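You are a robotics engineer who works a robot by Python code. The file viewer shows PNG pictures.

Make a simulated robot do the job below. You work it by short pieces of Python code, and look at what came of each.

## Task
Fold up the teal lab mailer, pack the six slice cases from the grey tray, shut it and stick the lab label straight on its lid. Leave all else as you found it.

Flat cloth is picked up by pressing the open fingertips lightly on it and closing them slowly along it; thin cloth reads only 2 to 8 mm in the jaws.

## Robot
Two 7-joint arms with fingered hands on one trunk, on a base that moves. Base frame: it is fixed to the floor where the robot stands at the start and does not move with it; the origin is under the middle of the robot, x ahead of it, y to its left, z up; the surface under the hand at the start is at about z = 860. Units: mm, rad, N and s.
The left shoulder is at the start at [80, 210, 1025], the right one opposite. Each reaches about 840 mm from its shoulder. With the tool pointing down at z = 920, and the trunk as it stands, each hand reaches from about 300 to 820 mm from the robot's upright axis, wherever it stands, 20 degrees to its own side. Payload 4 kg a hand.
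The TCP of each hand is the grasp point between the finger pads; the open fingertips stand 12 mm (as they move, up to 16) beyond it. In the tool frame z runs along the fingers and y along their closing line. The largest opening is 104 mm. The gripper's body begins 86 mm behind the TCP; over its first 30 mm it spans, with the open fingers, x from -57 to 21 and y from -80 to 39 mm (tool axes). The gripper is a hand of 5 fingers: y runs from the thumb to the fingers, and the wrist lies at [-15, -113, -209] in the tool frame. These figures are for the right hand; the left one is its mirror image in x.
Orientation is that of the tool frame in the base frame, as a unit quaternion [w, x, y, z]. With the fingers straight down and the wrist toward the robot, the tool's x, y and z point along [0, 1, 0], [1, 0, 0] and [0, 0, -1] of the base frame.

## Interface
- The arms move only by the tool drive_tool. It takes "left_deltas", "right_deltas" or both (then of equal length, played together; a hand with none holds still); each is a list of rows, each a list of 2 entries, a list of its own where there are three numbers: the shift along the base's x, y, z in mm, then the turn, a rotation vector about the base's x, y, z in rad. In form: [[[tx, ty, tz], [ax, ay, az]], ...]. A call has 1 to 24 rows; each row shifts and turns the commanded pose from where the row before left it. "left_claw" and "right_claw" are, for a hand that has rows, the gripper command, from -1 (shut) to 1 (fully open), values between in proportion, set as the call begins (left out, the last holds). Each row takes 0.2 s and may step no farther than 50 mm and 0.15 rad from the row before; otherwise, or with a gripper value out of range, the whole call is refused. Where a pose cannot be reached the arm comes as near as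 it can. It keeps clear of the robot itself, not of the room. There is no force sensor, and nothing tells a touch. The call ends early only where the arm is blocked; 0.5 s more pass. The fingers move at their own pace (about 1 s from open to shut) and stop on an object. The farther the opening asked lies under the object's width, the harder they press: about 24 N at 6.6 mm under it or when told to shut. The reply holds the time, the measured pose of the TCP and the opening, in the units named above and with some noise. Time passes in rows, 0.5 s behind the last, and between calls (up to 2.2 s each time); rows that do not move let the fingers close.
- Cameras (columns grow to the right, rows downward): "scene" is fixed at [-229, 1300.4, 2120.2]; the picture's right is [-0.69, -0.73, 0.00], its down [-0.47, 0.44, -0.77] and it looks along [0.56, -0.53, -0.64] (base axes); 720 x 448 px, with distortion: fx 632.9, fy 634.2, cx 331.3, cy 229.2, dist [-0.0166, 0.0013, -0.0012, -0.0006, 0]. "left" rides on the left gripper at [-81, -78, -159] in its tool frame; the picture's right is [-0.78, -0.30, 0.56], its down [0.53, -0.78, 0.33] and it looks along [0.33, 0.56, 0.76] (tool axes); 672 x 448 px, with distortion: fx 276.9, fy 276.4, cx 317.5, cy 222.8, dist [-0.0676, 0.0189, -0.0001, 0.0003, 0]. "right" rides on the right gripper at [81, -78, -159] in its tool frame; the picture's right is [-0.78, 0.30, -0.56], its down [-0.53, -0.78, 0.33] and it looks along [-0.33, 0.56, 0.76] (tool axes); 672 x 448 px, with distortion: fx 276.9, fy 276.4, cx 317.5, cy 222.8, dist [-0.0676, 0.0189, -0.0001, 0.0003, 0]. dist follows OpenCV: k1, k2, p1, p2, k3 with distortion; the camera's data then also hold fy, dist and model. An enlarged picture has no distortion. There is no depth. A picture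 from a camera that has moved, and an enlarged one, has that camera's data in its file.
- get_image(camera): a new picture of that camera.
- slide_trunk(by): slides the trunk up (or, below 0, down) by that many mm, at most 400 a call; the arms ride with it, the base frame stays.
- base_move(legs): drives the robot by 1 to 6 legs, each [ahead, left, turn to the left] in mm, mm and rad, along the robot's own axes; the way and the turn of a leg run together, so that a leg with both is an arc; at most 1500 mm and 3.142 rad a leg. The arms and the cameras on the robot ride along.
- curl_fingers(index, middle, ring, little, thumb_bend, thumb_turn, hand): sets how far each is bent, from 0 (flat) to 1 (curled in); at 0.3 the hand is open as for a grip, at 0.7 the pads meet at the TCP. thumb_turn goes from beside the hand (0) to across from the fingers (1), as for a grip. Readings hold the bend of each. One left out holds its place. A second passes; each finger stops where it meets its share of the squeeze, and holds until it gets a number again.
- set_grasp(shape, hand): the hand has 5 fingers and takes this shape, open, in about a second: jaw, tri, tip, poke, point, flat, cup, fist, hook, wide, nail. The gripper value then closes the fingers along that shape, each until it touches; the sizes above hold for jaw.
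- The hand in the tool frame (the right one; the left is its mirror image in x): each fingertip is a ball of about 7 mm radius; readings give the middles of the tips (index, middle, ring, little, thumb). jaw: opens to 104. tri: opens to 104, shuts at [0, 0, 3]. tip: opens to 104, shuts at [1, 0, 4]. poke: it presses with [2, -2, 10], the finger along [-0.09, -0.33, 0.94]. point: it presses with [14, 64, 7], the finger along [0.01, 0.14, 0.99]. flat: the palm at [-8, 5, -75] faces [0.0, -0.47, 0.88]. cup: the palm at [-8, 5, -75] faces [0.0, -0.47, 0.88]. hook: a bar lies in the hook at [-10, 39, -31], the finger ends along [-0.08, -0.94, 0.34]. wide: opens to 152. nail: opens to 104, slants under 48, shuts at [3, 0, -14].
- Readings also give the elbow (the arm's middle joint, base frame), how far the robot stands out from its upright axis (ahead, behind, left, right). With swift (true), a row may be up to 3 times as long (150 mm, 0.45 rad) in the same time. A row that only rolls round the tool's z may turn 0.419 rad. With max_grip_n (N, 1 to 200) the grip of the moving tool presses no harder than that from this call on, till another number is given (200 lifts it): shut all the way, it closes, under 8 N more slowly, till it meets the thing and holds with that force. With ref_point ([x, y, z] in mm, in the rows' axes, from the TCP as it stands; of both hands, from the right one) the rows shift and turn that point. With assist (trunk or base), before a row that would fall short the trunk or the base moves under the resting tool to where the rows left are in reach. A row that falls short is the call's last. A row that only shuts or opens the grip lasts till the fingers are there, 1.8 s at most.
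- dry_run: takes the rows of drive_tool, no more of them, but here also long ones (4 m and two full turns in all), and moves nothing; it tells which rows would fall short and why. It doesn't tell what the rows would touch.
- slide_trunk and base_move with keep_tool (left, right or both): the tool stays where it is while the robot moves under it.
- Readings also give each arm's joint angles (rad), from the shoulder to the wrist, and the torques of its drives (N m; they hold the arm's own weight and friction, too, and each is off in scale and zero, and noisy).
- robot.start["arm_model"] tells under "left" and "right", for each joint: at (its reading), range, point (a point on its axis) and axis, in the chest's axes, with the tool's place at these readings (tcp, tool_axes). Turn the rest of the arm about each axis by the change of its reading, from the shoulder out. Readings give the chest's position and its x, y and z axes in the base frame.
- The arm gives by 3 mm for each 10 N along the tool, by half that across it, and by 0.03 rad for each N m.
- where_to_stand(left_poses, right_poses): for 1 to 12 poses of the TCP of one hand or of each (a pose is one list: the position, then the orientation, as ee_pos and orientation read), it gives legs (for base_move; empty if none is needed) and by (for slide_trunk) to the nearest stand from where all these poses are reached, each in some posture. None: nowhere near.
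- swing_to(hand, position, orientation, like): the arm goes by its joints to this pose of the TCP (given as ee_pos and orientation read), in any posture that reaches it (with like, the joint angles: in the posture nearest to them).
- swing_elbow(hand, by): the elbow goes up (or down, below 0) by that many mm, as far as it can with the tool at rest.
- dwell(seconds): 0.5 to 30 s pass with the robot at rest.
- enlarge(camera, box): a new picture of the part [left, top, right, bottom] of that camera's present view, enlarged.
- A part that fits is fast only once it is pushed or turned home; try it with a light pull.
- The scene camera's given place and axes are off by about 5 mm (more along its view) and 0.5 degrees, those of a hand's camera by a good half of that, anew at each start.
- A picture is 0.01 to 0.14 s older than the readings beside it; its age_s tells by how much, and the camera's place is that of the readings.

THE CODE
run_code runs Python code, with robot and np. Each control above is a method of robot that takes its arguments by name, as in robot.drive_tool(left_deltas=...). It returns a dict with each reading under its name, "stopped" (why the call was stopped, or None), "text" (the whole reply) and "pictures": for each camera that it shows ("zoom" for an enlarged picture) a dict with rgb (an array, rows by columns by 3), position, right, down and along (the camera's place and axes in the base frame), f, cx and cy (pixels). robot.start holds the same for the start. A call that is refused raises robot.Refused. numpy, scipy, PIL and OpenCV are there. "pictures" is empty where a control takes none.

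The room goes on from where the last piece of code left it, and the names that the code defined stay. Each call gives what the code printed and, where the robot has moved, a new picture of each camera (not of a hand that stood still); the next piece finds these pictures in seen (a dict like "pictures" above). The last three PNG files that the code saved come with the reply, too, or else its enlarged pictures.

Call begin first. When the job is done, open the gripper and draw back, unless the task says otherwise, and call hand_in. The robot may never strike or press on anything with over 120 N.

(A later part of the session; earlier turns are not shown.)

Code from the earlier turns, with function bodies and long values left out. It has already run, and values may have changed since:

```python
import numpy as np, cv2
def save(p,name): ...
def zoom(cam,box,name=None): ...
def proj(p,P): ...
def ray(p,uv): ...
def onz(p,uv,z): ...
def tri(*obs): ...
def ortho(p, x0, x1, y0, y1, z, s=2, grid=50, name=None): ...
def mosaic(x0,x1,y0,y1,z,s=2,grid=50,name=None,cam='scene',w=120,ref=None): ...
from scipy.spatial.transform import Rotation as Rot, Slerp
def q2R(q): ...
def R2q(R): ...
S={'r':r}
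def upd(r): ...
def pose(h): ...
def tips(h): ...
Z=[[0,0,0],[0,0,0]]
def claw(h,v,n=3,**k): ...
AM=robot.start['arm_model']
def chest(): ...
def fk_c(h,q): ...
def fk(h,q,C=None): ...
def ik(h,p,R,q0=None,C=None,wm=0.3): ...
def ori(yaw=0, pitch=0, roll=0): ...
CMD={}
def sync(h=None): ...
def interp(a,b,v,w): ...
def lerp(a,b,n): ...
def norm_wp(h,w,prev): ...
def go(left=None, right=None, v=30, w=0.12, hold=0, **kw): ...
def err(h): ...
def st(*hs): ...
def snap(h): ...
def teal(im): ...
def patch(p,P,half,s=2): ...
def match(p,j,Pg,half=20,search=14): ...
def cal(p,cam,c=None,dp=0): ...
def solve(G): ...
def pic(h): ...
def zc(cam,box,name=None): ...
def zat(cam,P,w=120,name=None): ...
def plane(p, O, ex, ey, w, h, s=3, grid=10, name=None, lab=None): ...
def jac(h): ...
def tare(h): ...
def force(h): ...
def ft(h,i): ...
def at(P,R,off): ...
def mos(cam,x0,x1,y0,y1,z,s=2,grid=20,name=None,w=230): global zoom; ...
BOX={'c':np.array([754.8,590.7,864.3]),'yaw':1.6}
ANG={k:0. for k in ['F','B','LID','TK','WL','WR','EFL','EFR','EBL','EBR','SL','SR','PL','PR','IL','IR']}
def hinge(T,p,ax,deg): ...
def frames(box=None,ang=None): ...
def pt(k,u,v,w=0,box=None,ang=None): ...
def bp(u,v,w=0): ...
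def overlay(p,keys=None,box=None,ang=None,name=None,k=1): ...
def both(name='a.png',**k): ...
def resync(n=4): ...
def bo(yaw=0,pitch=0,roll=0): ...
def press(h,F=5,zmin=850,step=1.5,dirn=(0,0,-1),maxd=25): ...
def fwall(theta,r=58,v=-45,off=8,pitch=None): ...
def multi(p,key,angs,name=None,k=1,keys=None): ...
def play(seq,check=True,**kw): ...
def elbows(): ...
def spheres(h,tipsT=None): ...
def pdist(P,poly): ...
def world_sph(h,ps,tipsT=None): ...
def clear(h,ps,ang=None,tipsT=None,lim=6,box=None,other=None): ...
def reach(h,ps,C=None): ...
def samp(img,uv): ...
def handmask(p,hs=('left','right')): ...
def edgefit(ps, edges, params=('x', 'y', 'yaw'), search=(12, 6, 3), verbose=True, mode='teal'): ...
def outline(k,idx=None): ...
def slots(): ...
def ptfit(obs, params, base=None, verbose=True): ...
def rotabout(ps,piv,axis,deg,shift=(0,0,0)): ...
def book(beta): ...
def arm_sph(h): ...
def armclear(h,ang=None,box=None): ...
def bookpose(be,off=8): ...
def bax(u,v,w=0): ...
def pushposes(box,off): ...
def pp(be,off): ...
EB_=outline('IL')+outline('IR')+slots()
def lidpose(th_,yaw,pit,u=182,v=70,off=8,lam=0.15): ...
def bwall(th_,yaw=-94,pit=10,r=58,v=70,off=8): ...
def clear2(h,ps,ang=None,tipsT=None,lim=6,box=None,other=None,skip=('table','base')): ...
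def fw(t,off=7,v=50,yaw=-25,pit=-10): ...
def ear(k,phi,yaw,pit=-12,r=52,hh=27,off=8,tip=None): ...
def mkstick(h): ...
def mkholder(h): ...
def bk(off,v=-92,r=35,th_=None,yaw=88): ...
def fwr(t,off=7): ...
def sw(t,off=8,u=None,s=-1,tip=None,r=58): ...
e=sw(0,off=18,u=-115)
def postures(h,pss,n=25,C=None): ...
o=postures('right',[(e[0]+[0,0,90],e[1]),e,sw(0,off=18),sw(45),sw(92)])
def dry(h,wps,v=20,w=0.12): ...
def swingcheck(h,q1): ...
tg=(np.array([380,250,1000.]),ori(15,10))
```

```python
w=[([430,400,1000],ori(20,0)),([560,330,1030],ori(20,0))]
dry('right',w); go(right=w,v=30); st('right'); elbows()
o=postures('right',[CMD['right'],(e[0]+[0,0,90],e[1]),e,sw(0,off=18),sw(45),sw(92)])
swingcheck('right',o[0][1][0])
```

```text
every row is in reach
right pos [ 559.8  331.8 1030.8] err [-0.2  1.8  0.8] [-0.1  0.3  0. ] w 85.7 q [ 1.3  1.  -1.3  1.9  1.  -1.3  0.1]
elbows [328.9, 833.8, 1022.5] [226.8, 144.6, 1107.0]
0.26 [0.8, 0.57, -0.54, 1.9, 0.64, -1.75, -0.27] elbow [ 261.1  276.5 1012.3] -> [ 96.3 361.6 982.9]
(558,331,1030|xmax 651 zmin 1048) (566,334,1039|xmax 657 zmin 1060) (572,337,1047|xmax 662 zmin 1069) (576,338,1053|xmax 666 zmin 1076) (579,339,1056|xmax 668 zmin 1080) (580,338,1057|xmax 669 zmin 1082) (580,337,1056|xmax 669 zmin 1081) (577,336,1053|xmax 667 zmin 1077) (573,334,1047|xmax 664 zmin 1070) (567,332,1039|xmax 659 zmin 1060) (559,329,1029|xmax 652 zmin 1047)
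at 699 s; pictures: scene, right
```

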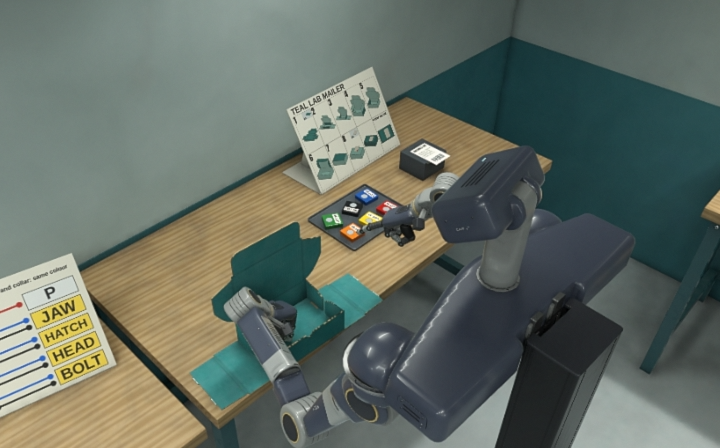

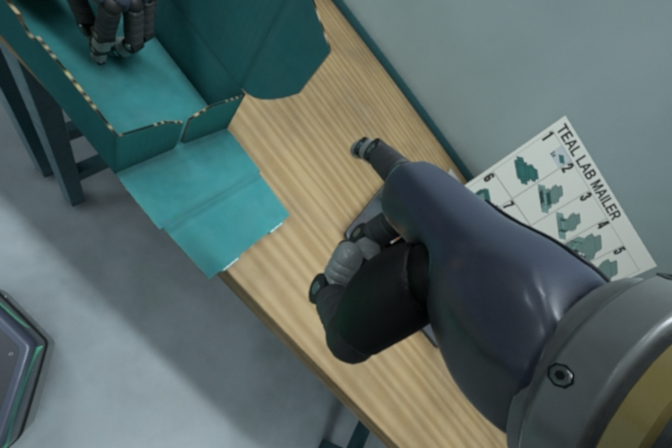

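```python
def swing(h,ps,q):
    r=upd(robot.swing_to(hand=h,position=[float(x) for x in ps[0]],orientation=R2q(ps[1]),like=[float(x) for x in q])); CMD[h]=(np.array(ps[0],float),ps[1]); st(h); elbows()
tg=(np.array([440,370,950.]),ori(9,12))
q,e_,m=ik('right',*tg,q0=[0,-0.1,0,2,0.2,-1.2,-0.3]); print(q.round(2),e_,m); swingcheck('right',q)
swing('right',tg,q)
dry('right',[(e[0]+[0,0,90],e[1]),e,sw(0,off=18),sw(45),sw(92)])
```

```text
[-0.  -0.4  0.3  2.3  0.5 -1.1 -0.4] 0.033568365537506764 0.2289640971843161
(558,331,1030|xmax 651 zmin 1048) (581,385,1064|xmax 664 zmin 1089) (591,425,1093|xmax 667 zmin 1112) (594,451,1112|xmax 664 zmin 1125) (591,464,1118|xmax 658 zmin 1128) (583,468,1109|xmax 651 zmin 1117) (569,464,1086|xmax 640 zmin 1095) (548,452,1053|xmax 624 zmin 1065) (518,434,1015|xmax 600 zmin 1030) (481,407,978|xmax 569 zmin 998) (440,369,949|xmax 532 zmin 973)
right pos [440.7 370.5 950.8] err [0.7 0.5 0.8] [-0.  -0.3 -0. ] w 85.7 q [-0.  -0.5  0.3  2.3  0.5 -1.1 -0.4]
elbows [331.5, 834.0, 1023.4] [21.4, 395.6, 1013.1]
every row is in reach
at 703 s; pictures: scene, right
```

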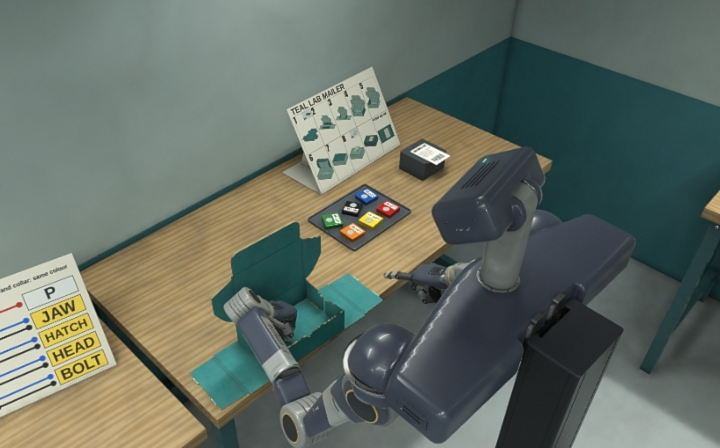

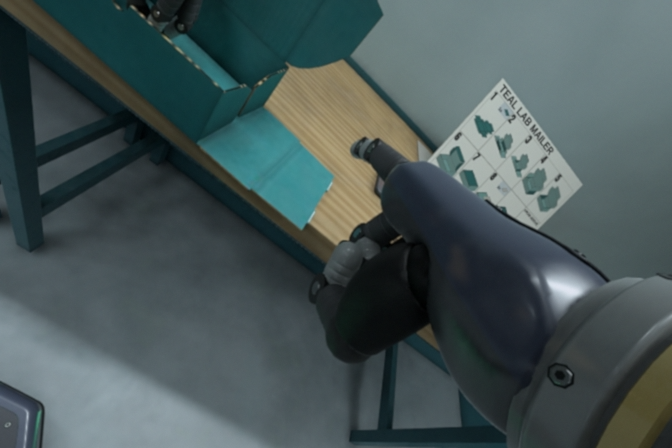

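```python
b,a=edgefit([pic('left'),pic('right')],EB_+outline('WR')+outline('SR',[0]),params=('x','y','yaw','B'),search=(10,6,3)); BOX.update(b); ANG.update(a)
e=sw(0,off=18,u=-112)
go(right=[(e[0]+[0,0,80],e[1]),e,sw(0,off=18,u=-65)],v=20); print(tips('right')[0])
go(right=[sw(0,off=12,u=-65)]+[sw(t,off=np.interp(t,[0,45],[14,11])) for t in (10,20,30,40,50)],v=7)
both(keys=['SR','IR','base','EFR','EBR'],ang={'SR':50})
```

```text
fit [157, 107] med 0.55 [637.3 630.  863.5] -1.92 {'B': np.float64(90.2)}
[566.  456.2 844.6]
at 709 s; pictures: scene, right, a.png
```

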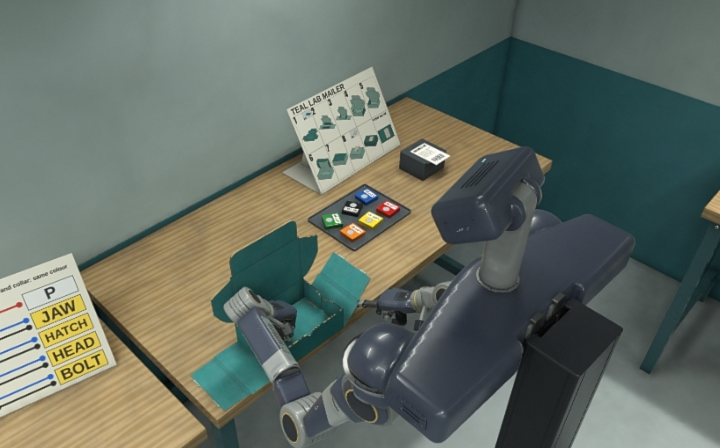

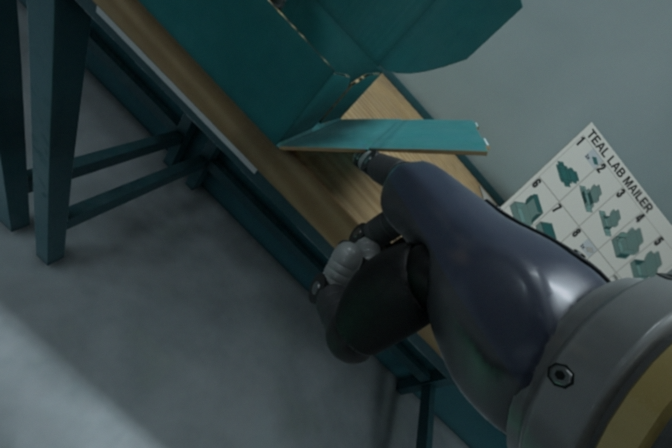

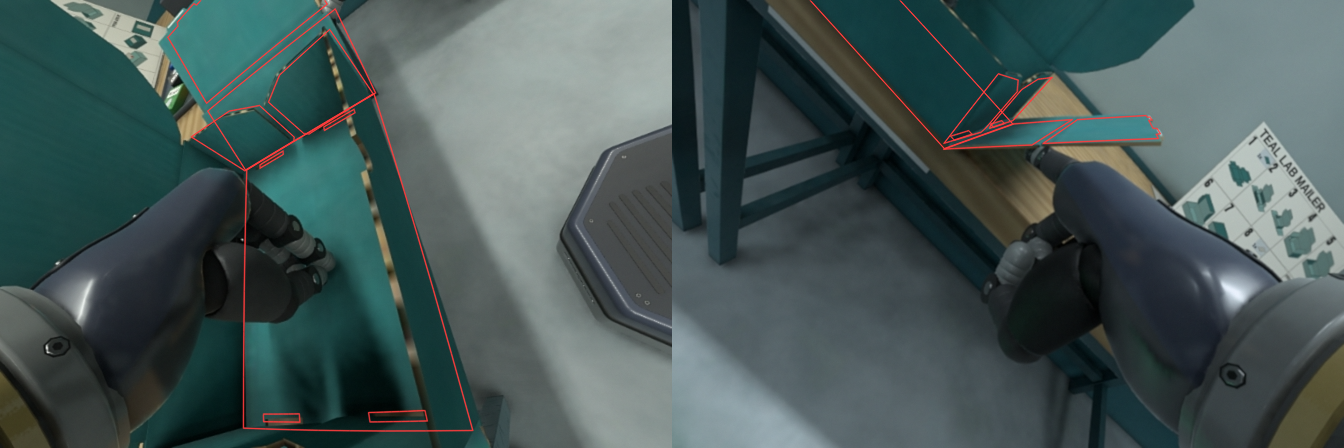

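```python
go(right=[sw(t,off=np.interp(t,[50,90],[10,7])) for t in (58,66,74,80,86,91)],v=6); print(ft('right',0),force('left'))
both(keys=['SR','IR','base','EFR','EBR','WR'],ang={'SR':91})
upd(robot.dwell(seconds=30))
zc('scene',[200,200,400,380],'b.png')
```

```text
[  7.8  97.6 -26.5] [ -0.4  -0.4 -12.9]
at 743 s; pictures: scene, right, a.png, b.png
```

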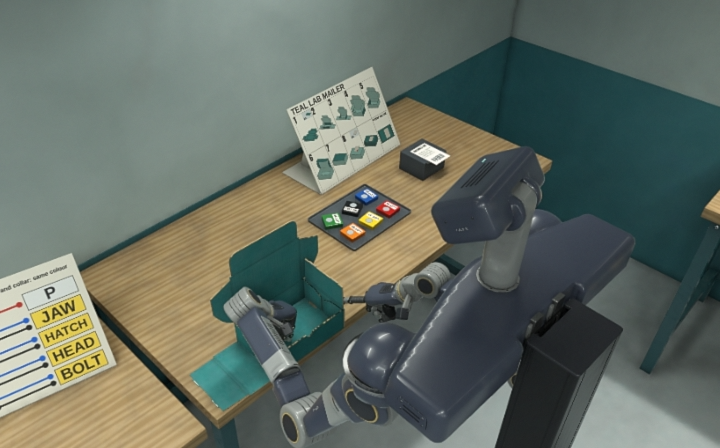

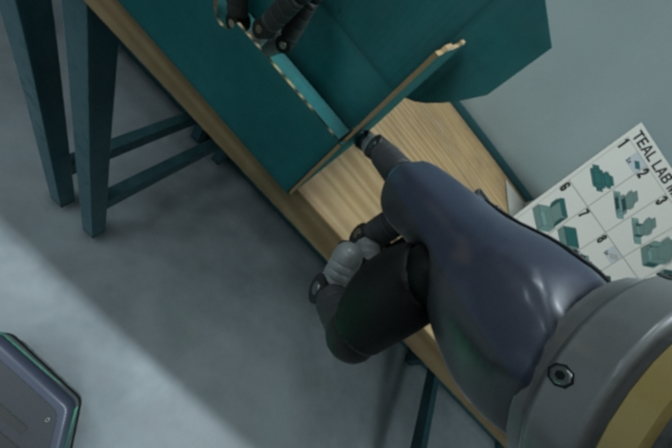

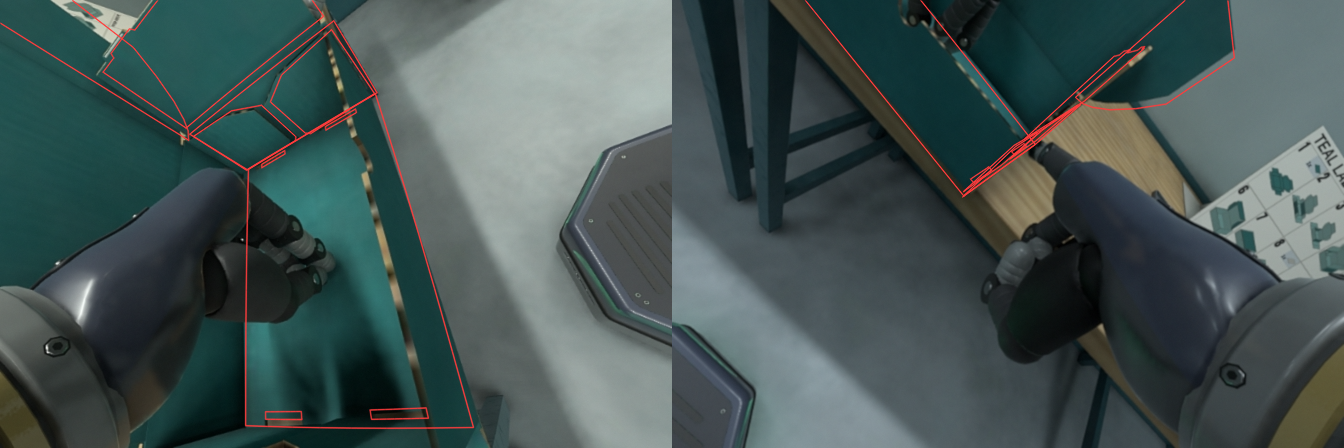

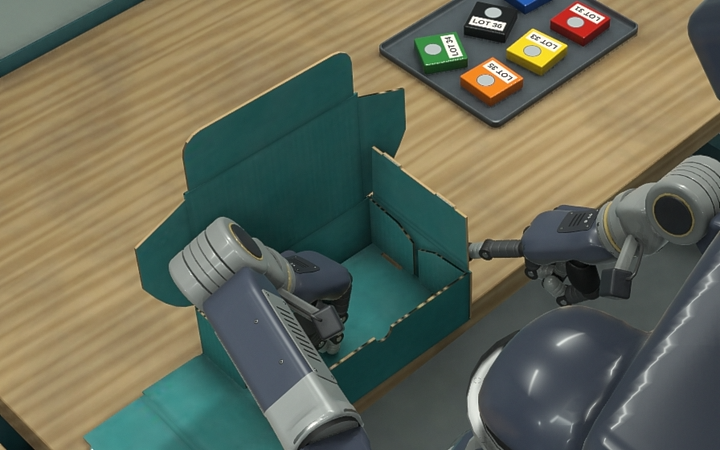

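```python
go(right=[sw(91,off=3.5)],v=4); print(ft('right',0)); upd(robot.dwell(seconds=30))
a1=np.hstack([multi(pic(h),'SR',[90],keys=['SR','IR']) for h in ('left','right')])
go(right=[sw(t,off=8) for t in (85,78,70,62)]+[sw(58,off=14)],v=6); upd(robot.dwell(seconds=2))
a2=np.hstack([multi(pic(h),'SR',[70,80,90],keys=['IR']) for h in ('left','right')]); save(np.vstack([a1,a2]),'a.png')
```

```text
[  9.2  98.2 -27.6]
at 778 s; pictures: scene, right, a.png
```

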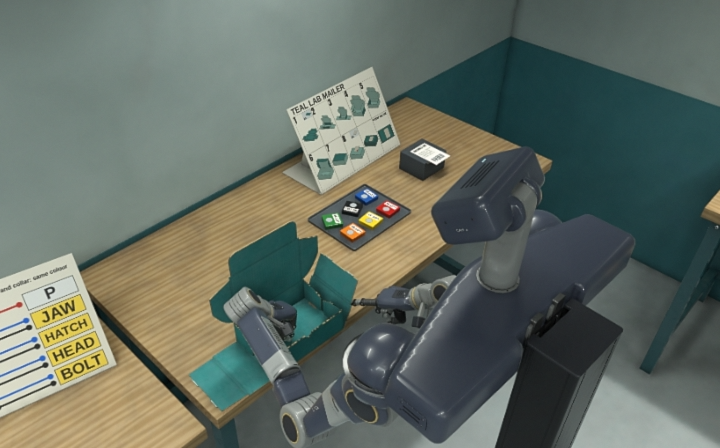

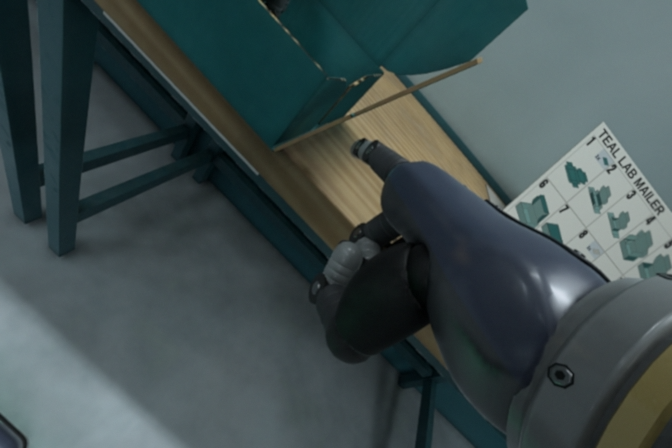

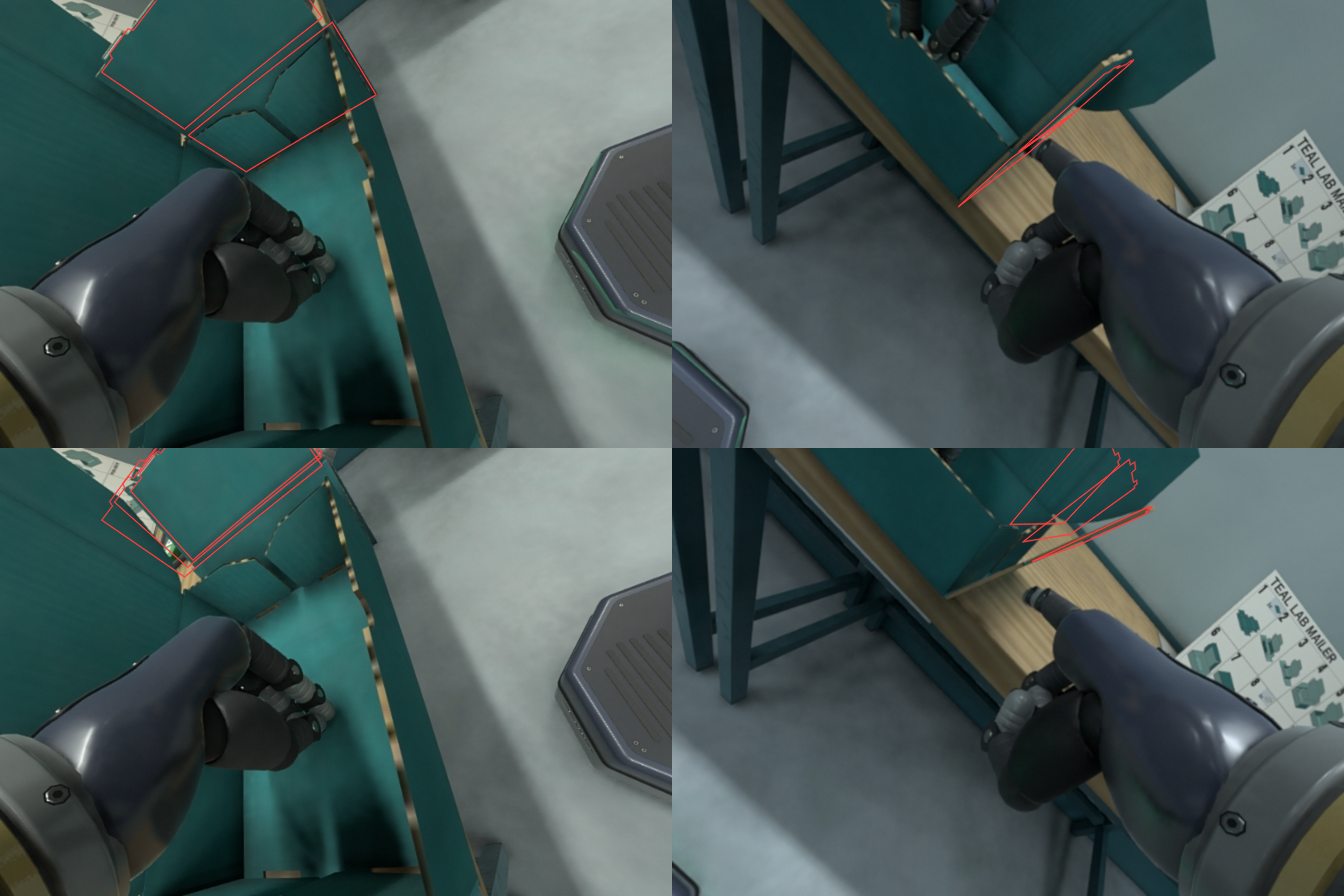

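```python
ANG.update(SR=70,B=88)
go(right=[CMD['right'][0]+[-45,-40,10],([470,330,980],ori(30,5)),(bp(-40,-300,170),bo(65,10))],v=25)
upd(robot.drive_tool(right_deltas=[Z],max_grip_n=200)); upd(robot.set_grasp(shape='jaw',hand='right')); upd(robot.dwell(seconds=2)); claw('right',60/52-1,6)
JR=np.array(S['r']['right_fingertips']); print(JR,S['r']['right_gripper_width'])
def roll(s,Sa,T,pit,J,r=50,off=8,u=5,yaw=88):
    n='L' if s>0 else 'R'; a={'S'+n:Sa,'P'+n:T/2,'I'+n:T/2}
    return at(pt('I'+n,u,s*(197+r),-off,ang=a),bo(-s*yaw,pit),J[1]),a
RP=[(70,0,35),(80,6,32),(88,16,28),(91,30,22),(91,45,16),(91,60,10),(91,75,5),(91,90,0),(91,105,0),(91,120,0),(91,135,0),(91,148,0),(91,158,0)]
LW=world_sph('left',pose('left'))
for x in RP[::2]:
    e,a=roll(-1,*x,JR); print(x,reach('right',e),clear('right',e,ang=a,lim=7,other=LW),'| L',clear2('left',pose('left'),ang=a,lim=22))
st('right')
```

```text
[[  5.6  37.3   3.8]
 [-10.3  37.    3.9]
 [-26.3  37.7   0.2]
 [-43.2  38.8 -11.8]
 [ -0.2 -38.3   3. ]] 59.4
(70, 0, 35) 0/0.45 IR/mid2:-6 IR/mid3:-6 IR/ring2:-3 IR/ring3:-3 IR/idx2:-2 IR/idx3:-2 IR/idxT:-1 | L {}
(88, 16, 28) 0/0.52 IR/idxT:-0 IR/midT:0 IR/mid3:2 IR/ringT:3 IR/idx3:3 IR/mid2:3 IR/ring3:5 | L {}
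(91, 45, 16) 0/0.62 IR/idxT:-0 IR/midT:0 IR/ringT:4 IR/mid3:5 IR/idx3:6 | L {}
(91, 75, 5) 0/0.62 IR/idxT:0 IR/midT:0 IR/ringT:4 | L {}
(91, 105, 0) 0/0.58 IR/midT:0 IR/idxT:1 IR/ringT:4 | L {}
(91, 135, 0) 0/0.62 IR/midT:0 IR/idxT:1 IR/ringT:3 | L {}
(91, 158, 0) 0/0.63 IR/midT:0 IR/idxT:1 IR/ringT:2 IR/litT:6 IR/idx3:7 | L {}
right pos [ 587.1  331.  1032.6] err [-0.1 -0.6 -0.9] [-0.1  0.3 -0.1] w 59.4 q [ 0.4  0.7  0.1  1.5  0.9 -2.  -1.1]
at 786 s; pictures: scene, right
```

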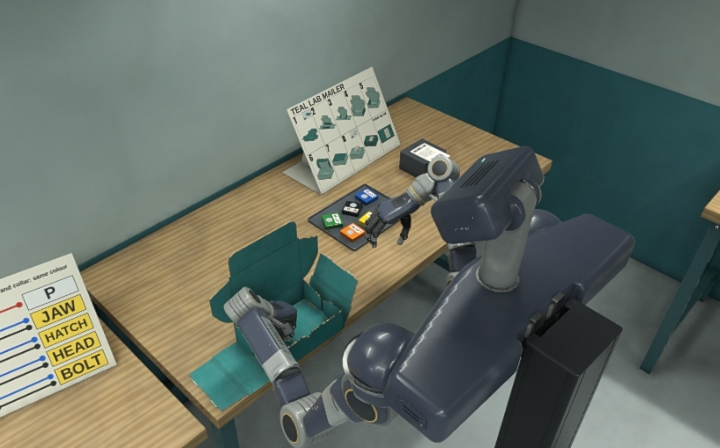

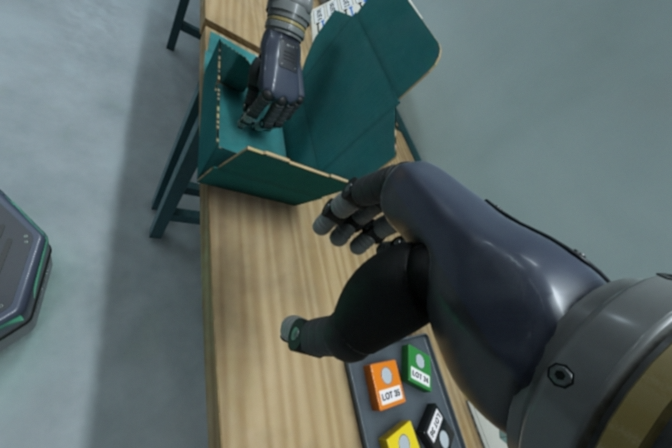

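```python
upd(robot.swing_elbow(hand='right',by=80)); st('right')
e0=roll(-1,70,0,35,JR,off=30)[0]
go(right=[e0,roll(-1,70,0,35,JR,off=15)[0]],v=20)
go(right=[roll(-1,*x,JR)[0] for x in RP[1:8]],v=7,w=0.08); print(force('left'),S['r']['right_fingertips'])
a=roll(-1,*RP[7],JR)[1]
both(keys=['SR','IR','PR'],ang=a); zc('scene',[230,230,380,370],'b.png')
```

```text
right pos [ 587.4  330.5 1032.6] err [ 0.2 -1.1 -0.9] [-0.3  0.2 -0.1] w 59.4 q [ 1.2  1.  -1.1  1.5  1.6 -1.4 -0.9]
[  1.2  -0.9 -12.8] [[5.4, 38.4, 4.3], [-10.3, 37.0, 3.9], [-26.3, 37.7, 0.2], [-43.2, 38.8, -11.8], [-0.2, -38.3, 3.0]]
at 795 s; pictures: scene, right, a.png, b.png
```

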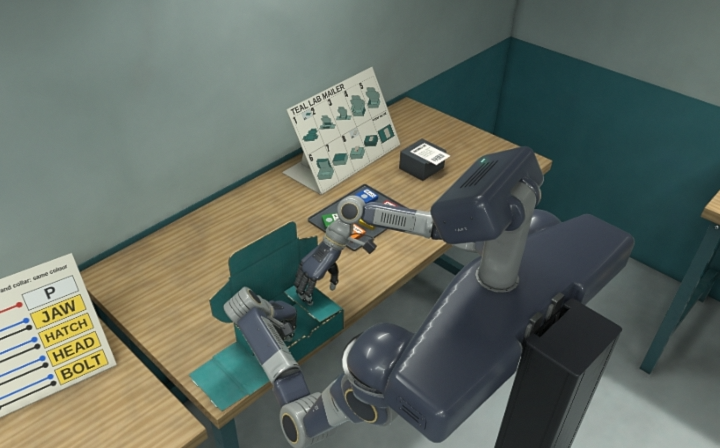

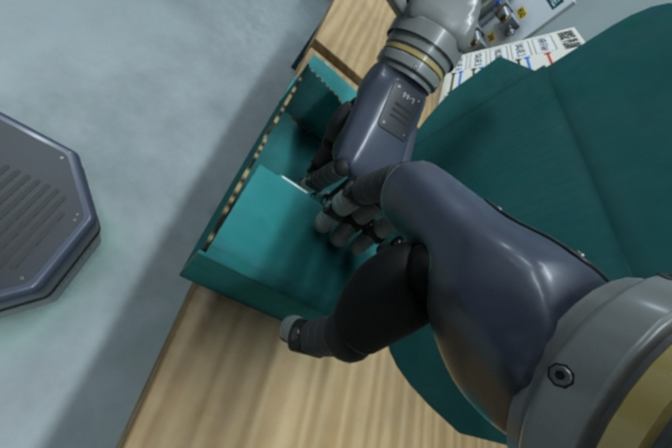

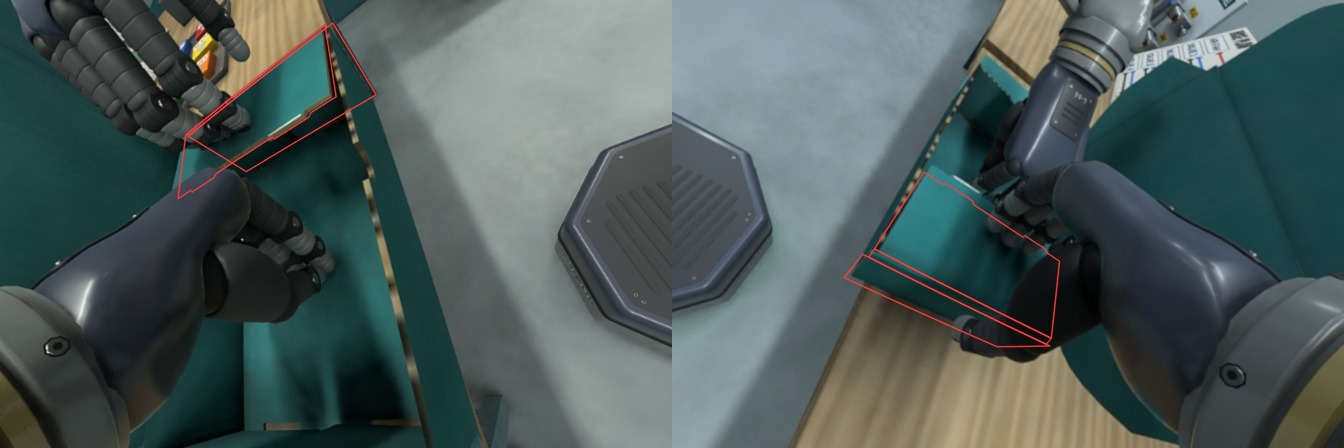

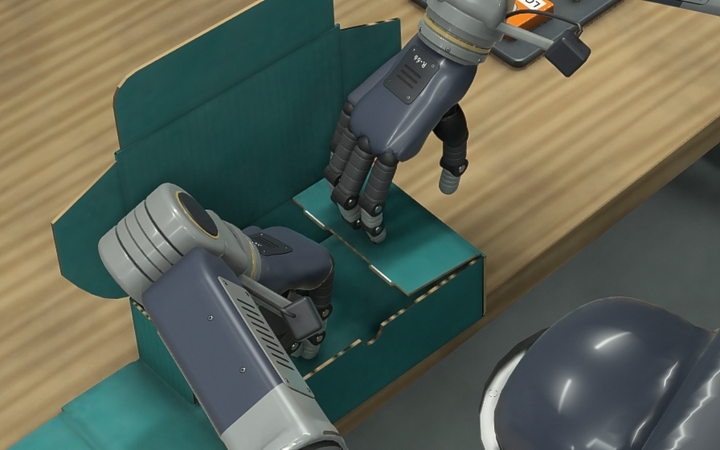

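```python
go(right=[roll(-1,91,103,0,JR)[0]],v=4); print(S['r']['right_fingertips'])
save(np.hstack([zat('right',bp(-74,-85,70),150)['rgb'],zat('left',bp(-74,-85,70),150)['rgb']]),'a.png')
```

```text
[[5.7, 37.2, 4.0], [-10.3, 37.0, 3.9], [-26.3, 37.7, 0.2], [-43.2, 38.8, -11.8], [-0.2, -38.3, 3.0]]
at 796 s; pictures: scene, right, a.png
```

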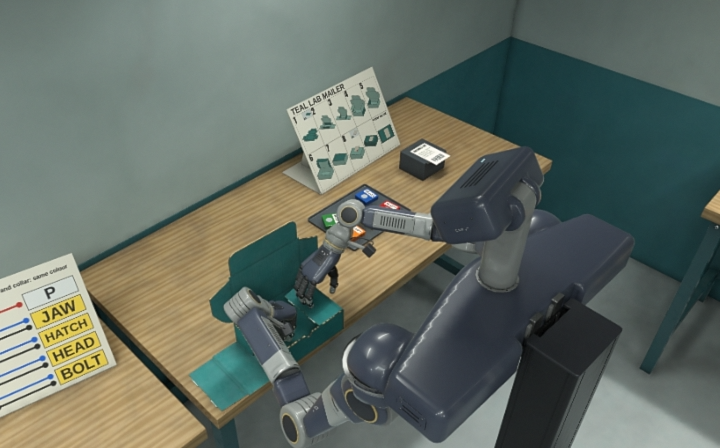

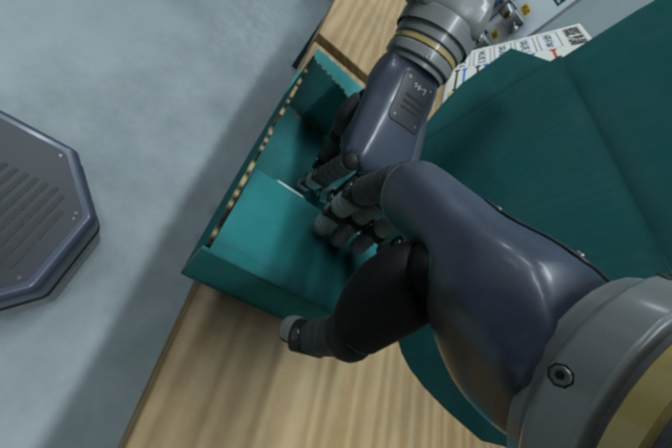

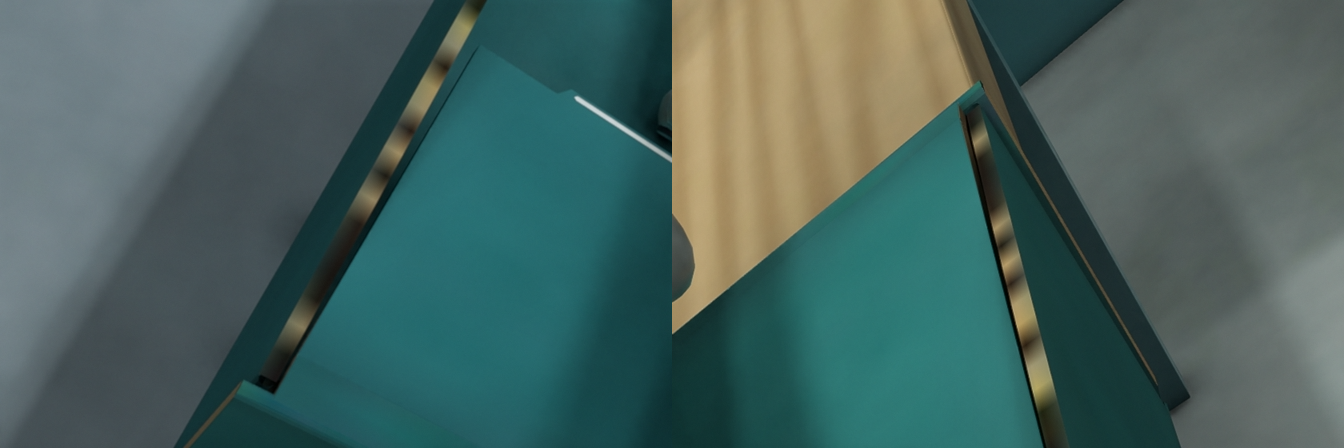

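```python
def sand(s,T,r=50,vth=127.5,u=5):
    h='left' if s>0 else 'right'; n='L' if s>0 else 'R'; a={'S'+n:90,'P'+n:T/2,'I'+n:T/2}
    P=pt('I'+n,u,s*(197+r),-8,ang=a); loc=Rot.from_euler('z',-BOX['yaw'],degrees=True).apply(P-BOX['c'])
    d=vth-abs(loc[1]); R=bo(-s*90,0); tcp=bp(u-10.5,s*(vth-d/2),loc[2]+4)
    return (tcp,R),d-15,a
for T in (115,128,140,150,158,165):
    e,w_,a=sand(-1,T); go(right=[e],v=6,hold=1,right_claw=w_/52-1,max_grip_n=10)
    print(T,round(w_,1),S['r']['right_gripper_width'],S['r']['right_fingertips'][1],S['r']['right_fingertips'][4],force('left'))
both(keys=['SR','IR','PR'],ang=a); zc('scene',[260,260,370,360],'b.png')
```

```text
115 48.2 44.7 [-10.8, 30.5, 2.9] [0.4, -28.5, 2.7] [  1.3  -1.2 -12.3]
128 44.2 43.9 [-11.1, 28.8, 4.1] [0.1, -30.0, 3.1] [  0.9  -0.5 -11.8]
140 38.4 37.2 [-12.0, 27.0, 2.7] [-0.5, -22.9, 1.6] [  1.1  -0.6 -12.3]
150 32.2 30.5 [-11.6, 22.9, 2.8] [-0.1, -20.1, 2.0] [  1.4  -0.6 -12.4]
158 26.5 24.4 [-10.7, 19.3, 3.6] [0.2, -15.9, 2.3] [  1.1  -0.6 -11.9]
165 21.1 24.8 [-10.7, 19.3, 3.6] [0.2, -15.9, 2.3] [  0.8  -0.4 -12.5]
at 802 s; pictures: scene, right, a.png, b.png
```

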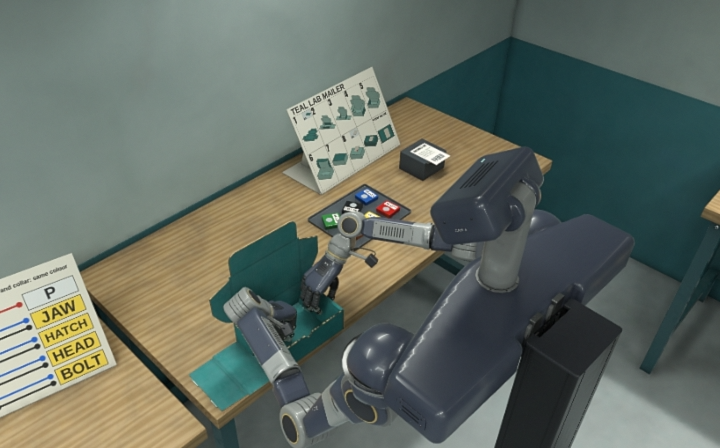

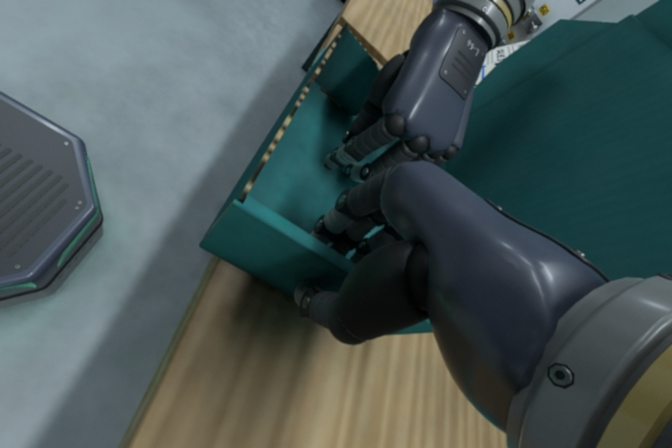

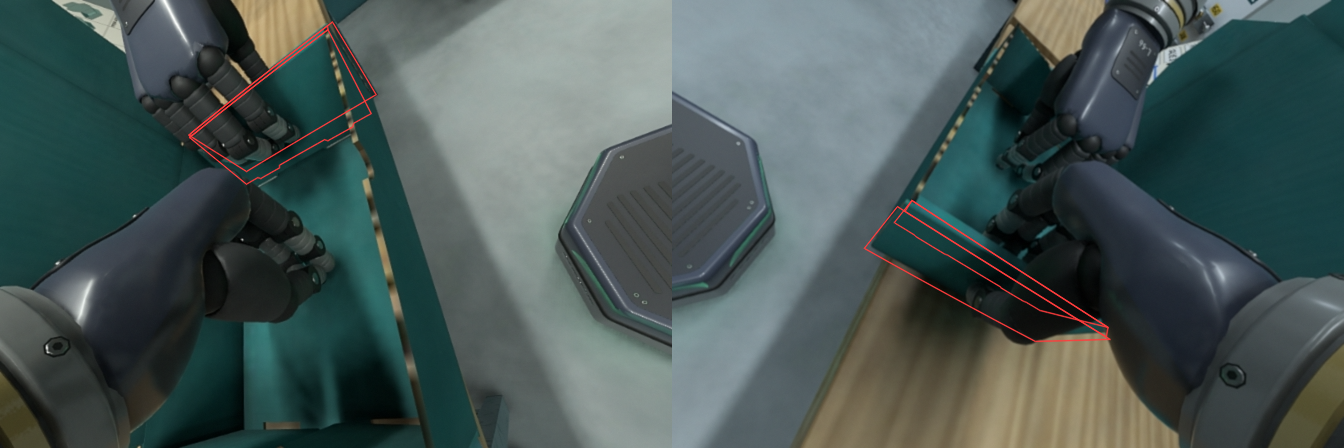

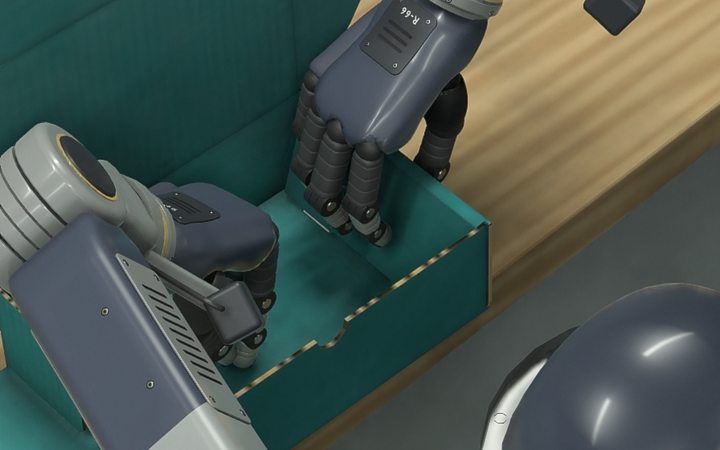

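```python
ims=[zat('left',bp(0,-108,8),190)['rgb']]
for T,w_ in ((172,14),(179,5)):
    e,_,a=sand(-1,T,r=52); go(right=[e],v=4,hold=4,right_claw=w_/52-1,max_grip_n=10)
    print(T,S['r']['right_gripper_width'],S['r']['right_fingertips'],force('left'))
    ims.append(zat('left',bp(0,-108,8),190)['rgb'])
ims.append(cv2.resize(zat('scene',bp(10,-108,20),70)['rgb'],(672,448)))
save(np.vstack([np.hstack(ims[:2]),np.hstack(ims[2:])]),'a.png')
```

```text
172 24.9 [[5.6, 17.9, 3.0], [-10.7, 19.3, 3.6], [-28.1, 19.0, 0.0], [-42.5, 15.8, -12.0], [0.6, -15.0, 1.5]] [  0.1   0.1 -11.7]
179 25.3 [[5.9, 19.0, 2.8], [-10.7, 19.3, 3.6], [-27.5, 19.2, -0.1], [-42.5, 15.8, -12.0], [0.1, -15.2, 1.3]] [ -1.3  -0.3 -11.4]
at 804 s; pictures: scene, a.png
```

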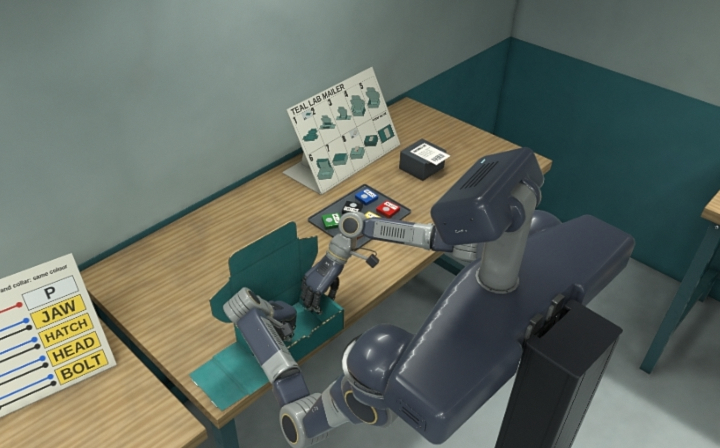

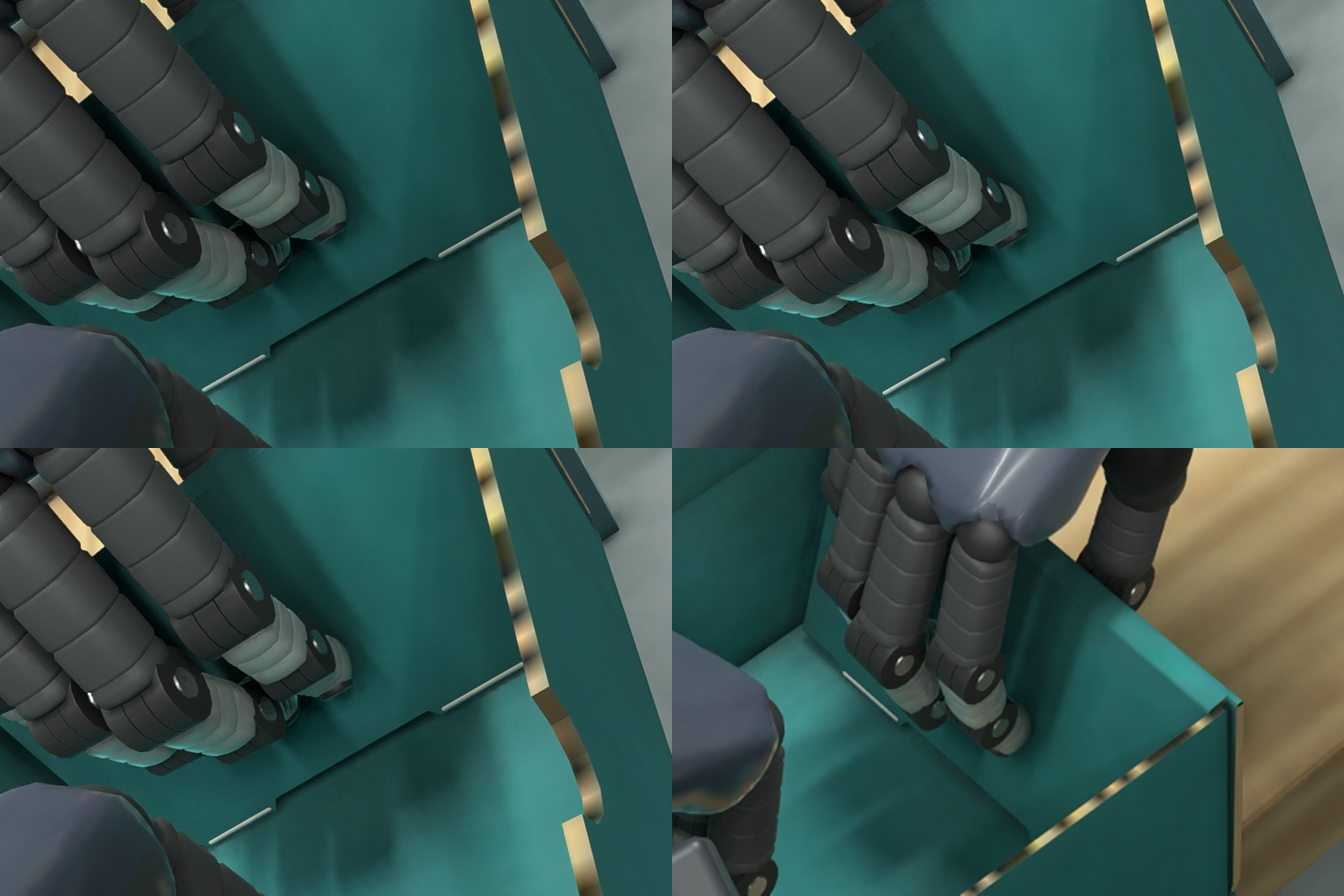

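```python
ims=[]
for F in (15,20,26):
    go(right=[CMD['right'][0]+bax(0,-1)],v=4,hold=6,right_claw=-1,max_grip_n=F)
    print(F,S['r']['right_gripper_width'],S['r']['right_fingertips'],force('left'))
    ims.append(zat('left',bp(0,-108,8),190)['rgb'])
    if S['r']['right_gripper_width']<11: break
ims.append(cv2.resize(zat('scene',bp(10,-108,20),70)['rgb'],(672,448)))
while len(ims)<4: ims.append(ims[-1]*0)
save(np.vstack([np.hstack(ims[:2]),np.hstack(ims[2:])]),'a.png')
```

```text
15 23.5 [[6.1, 17.5, 4.0], [-10.7, 19.3, 3.6], [-26.2, 18.0, 0.7], [-42.5, 15.8, -12.0], [-0.7, -14.0, 1.9]] [  0.8  -1.2 -12.1]
20 22.9 [[5.5, 18.3, 2.8], [-10.7, 19.3, 3.6], [-26.2, 18.0, 0.7], [-42.5, 15.8, -12.0], [-0.1, -12.7, 1.9]] [  0.5  -0.9 -11.8]
26 21.3 [[6.5, 19.0, 3.4], [-10.7, 19.3, 3.6], [-26.7, 18.6, -0.1], [-42.5, 15.8, -12.0], [-0.1, -11.8, 1.1]] [  0.4  -0.2 -12.2]
at 809 s; pictures: scene, right, a.png
```

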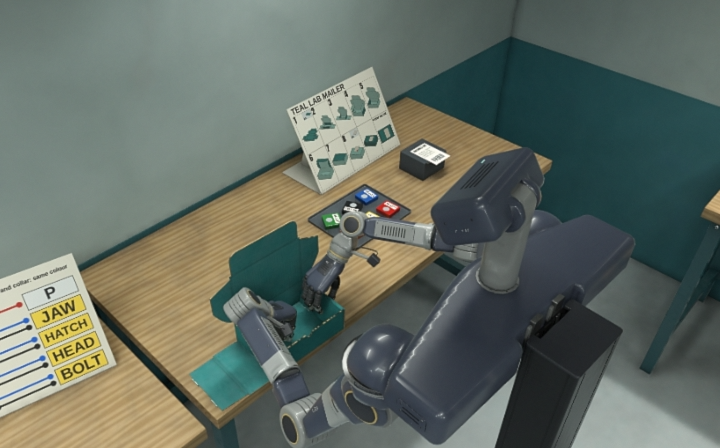

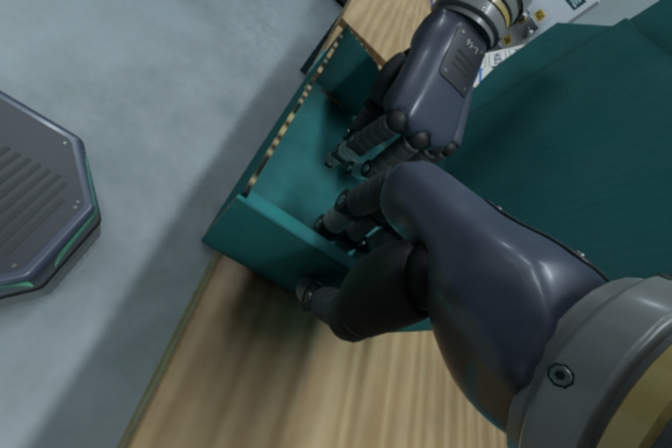

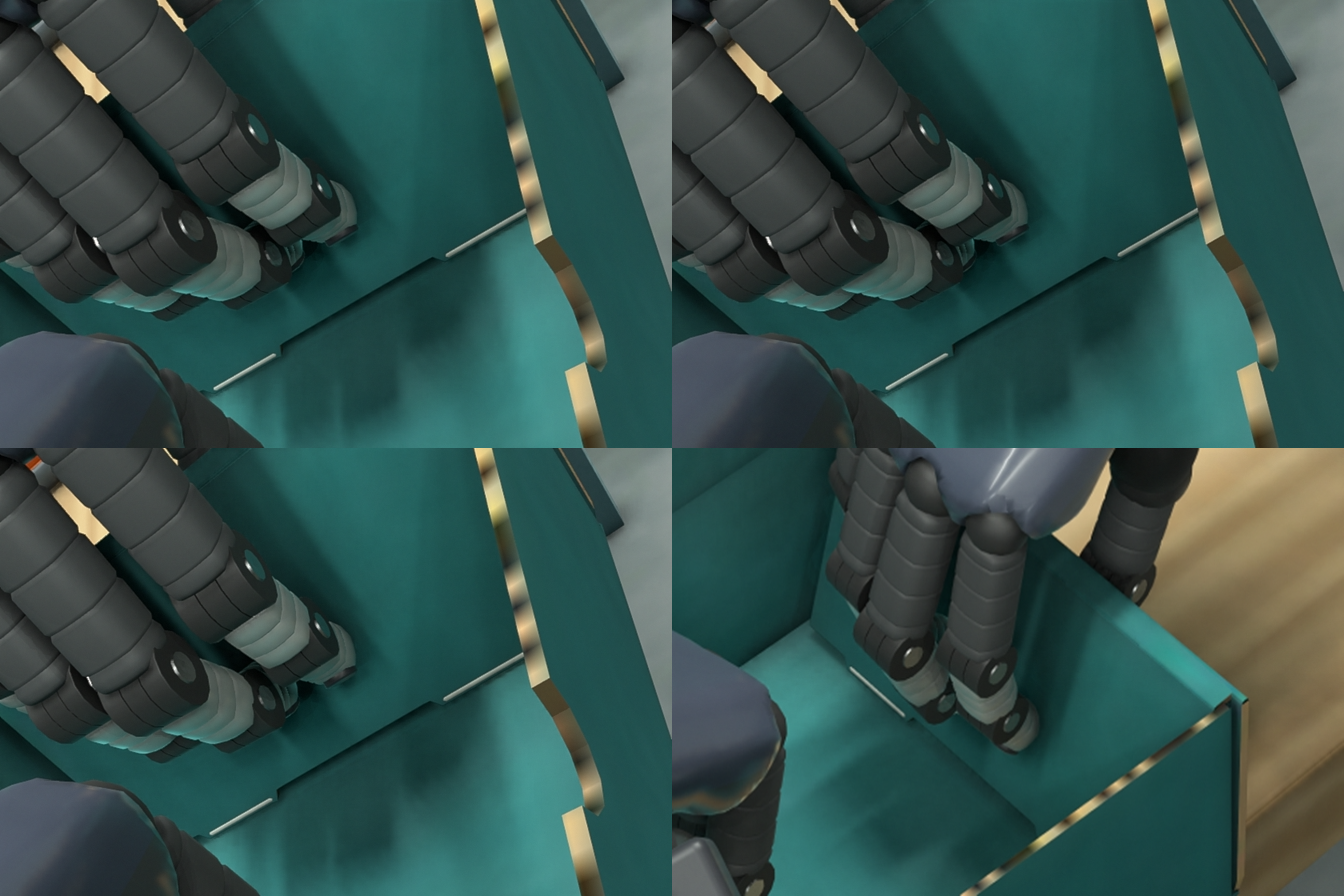

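```python
p0=CMD['right']
go(right=[p0[0]+bax(0,6)],v=3,hold=2,right_claw=50/52-1,max_grip_n=10)
go(right=[p0[0]+bax(0,14,6)],v=4,hold=2,right_claw=90/52-1)
go(right=[p0[0]+bax(0,10,45),p0[0]+bax(0,-10,110),(bp(-40,-260,150),bo(60,10))],v=15)
v1=(bp(-150,-205,-15),bo(5,38))
dry('right',[(bp(-150,-240,90),bo(20,30)),v1])
zc('scene',[270,265,370,355],'b.png')
```

```text
every row is in reach
at 816 s; pictures: scene, right, b.png
```

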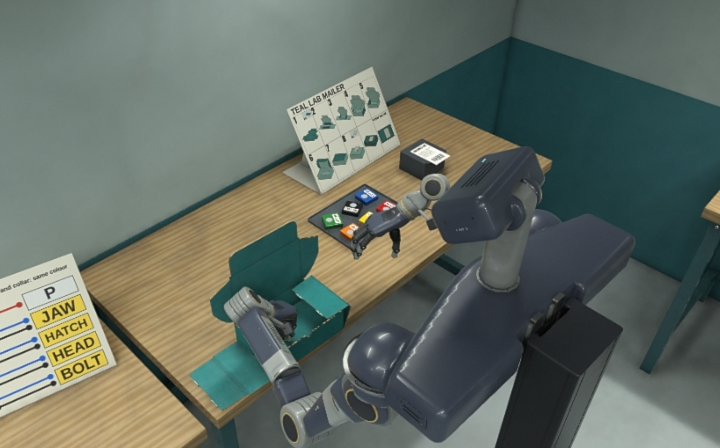

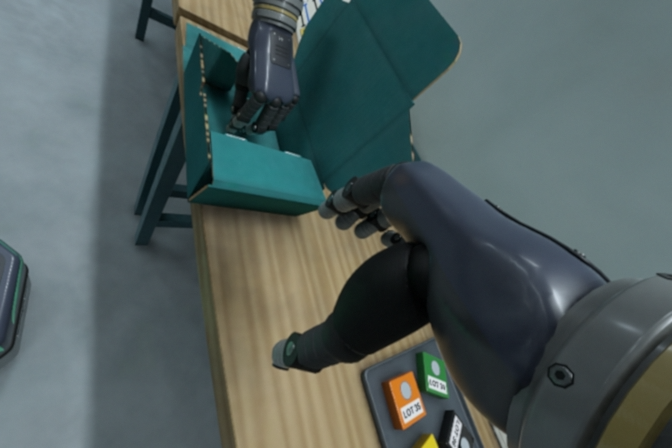

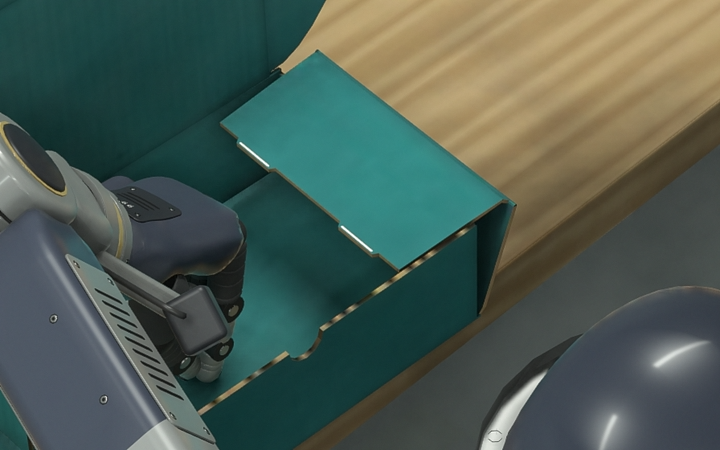

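```python
go(right=[(bp(-150,-250,100),bo(20,30)),(bp(-150,-215,20),bo(5,42))],v=25); st('right')
p=zat('right',bp(-75,-135,68),130,'b.png'); print(p['position'])
def prof(p,u,s=-1,name='a.png',w=130,h=100,sc=6,v0=115,z0=50):
    im=plane(p,bp(u,s*v0,z0),bax(0,-1),[0,0,1],w,h,s=sc,grid=0); ov=im.copy()
    for v in range(-300,300,10):
        c=int(round((s*v0-v+w/2)*sc))
        if 0<=c<im.shape[1]: cv2.line(ov,(c,0),(c,im.shape[0]),(255,255,0),1); cv2.putText(im,str(v),(c+1,10),0,0.35,(255,0,0),1)
    for z in range(0,200,10):
        r=int(round((z0+h/2-z)*sc))
        if 0<=r<im.shape[0]: cv2.line(ov,(0,r),(im.shape[1],r),(255,255,0),1); cv2.putText(im,str(z),(1,r-1),0,0.35,(255,0,0),1)
    im=cv2.addWeighted(im,0.85,ov,0.15,0)
    if name: save(im,name)
    return im
prof(zat('right',bp(-75,-115,50),230),-75.5)
```

```text
right pos [480.4 423.8 884.4] err [0.3 3.6 0.9] [ 0.1  0.1 -0.1] w 89.5 q [ 1.3 -0.8 -0.3  1.9  1.4 -1.  -2. ]
[316.2 491.7 949. ]
at 820 s; pictures: scene, right, b.png, a.png
```

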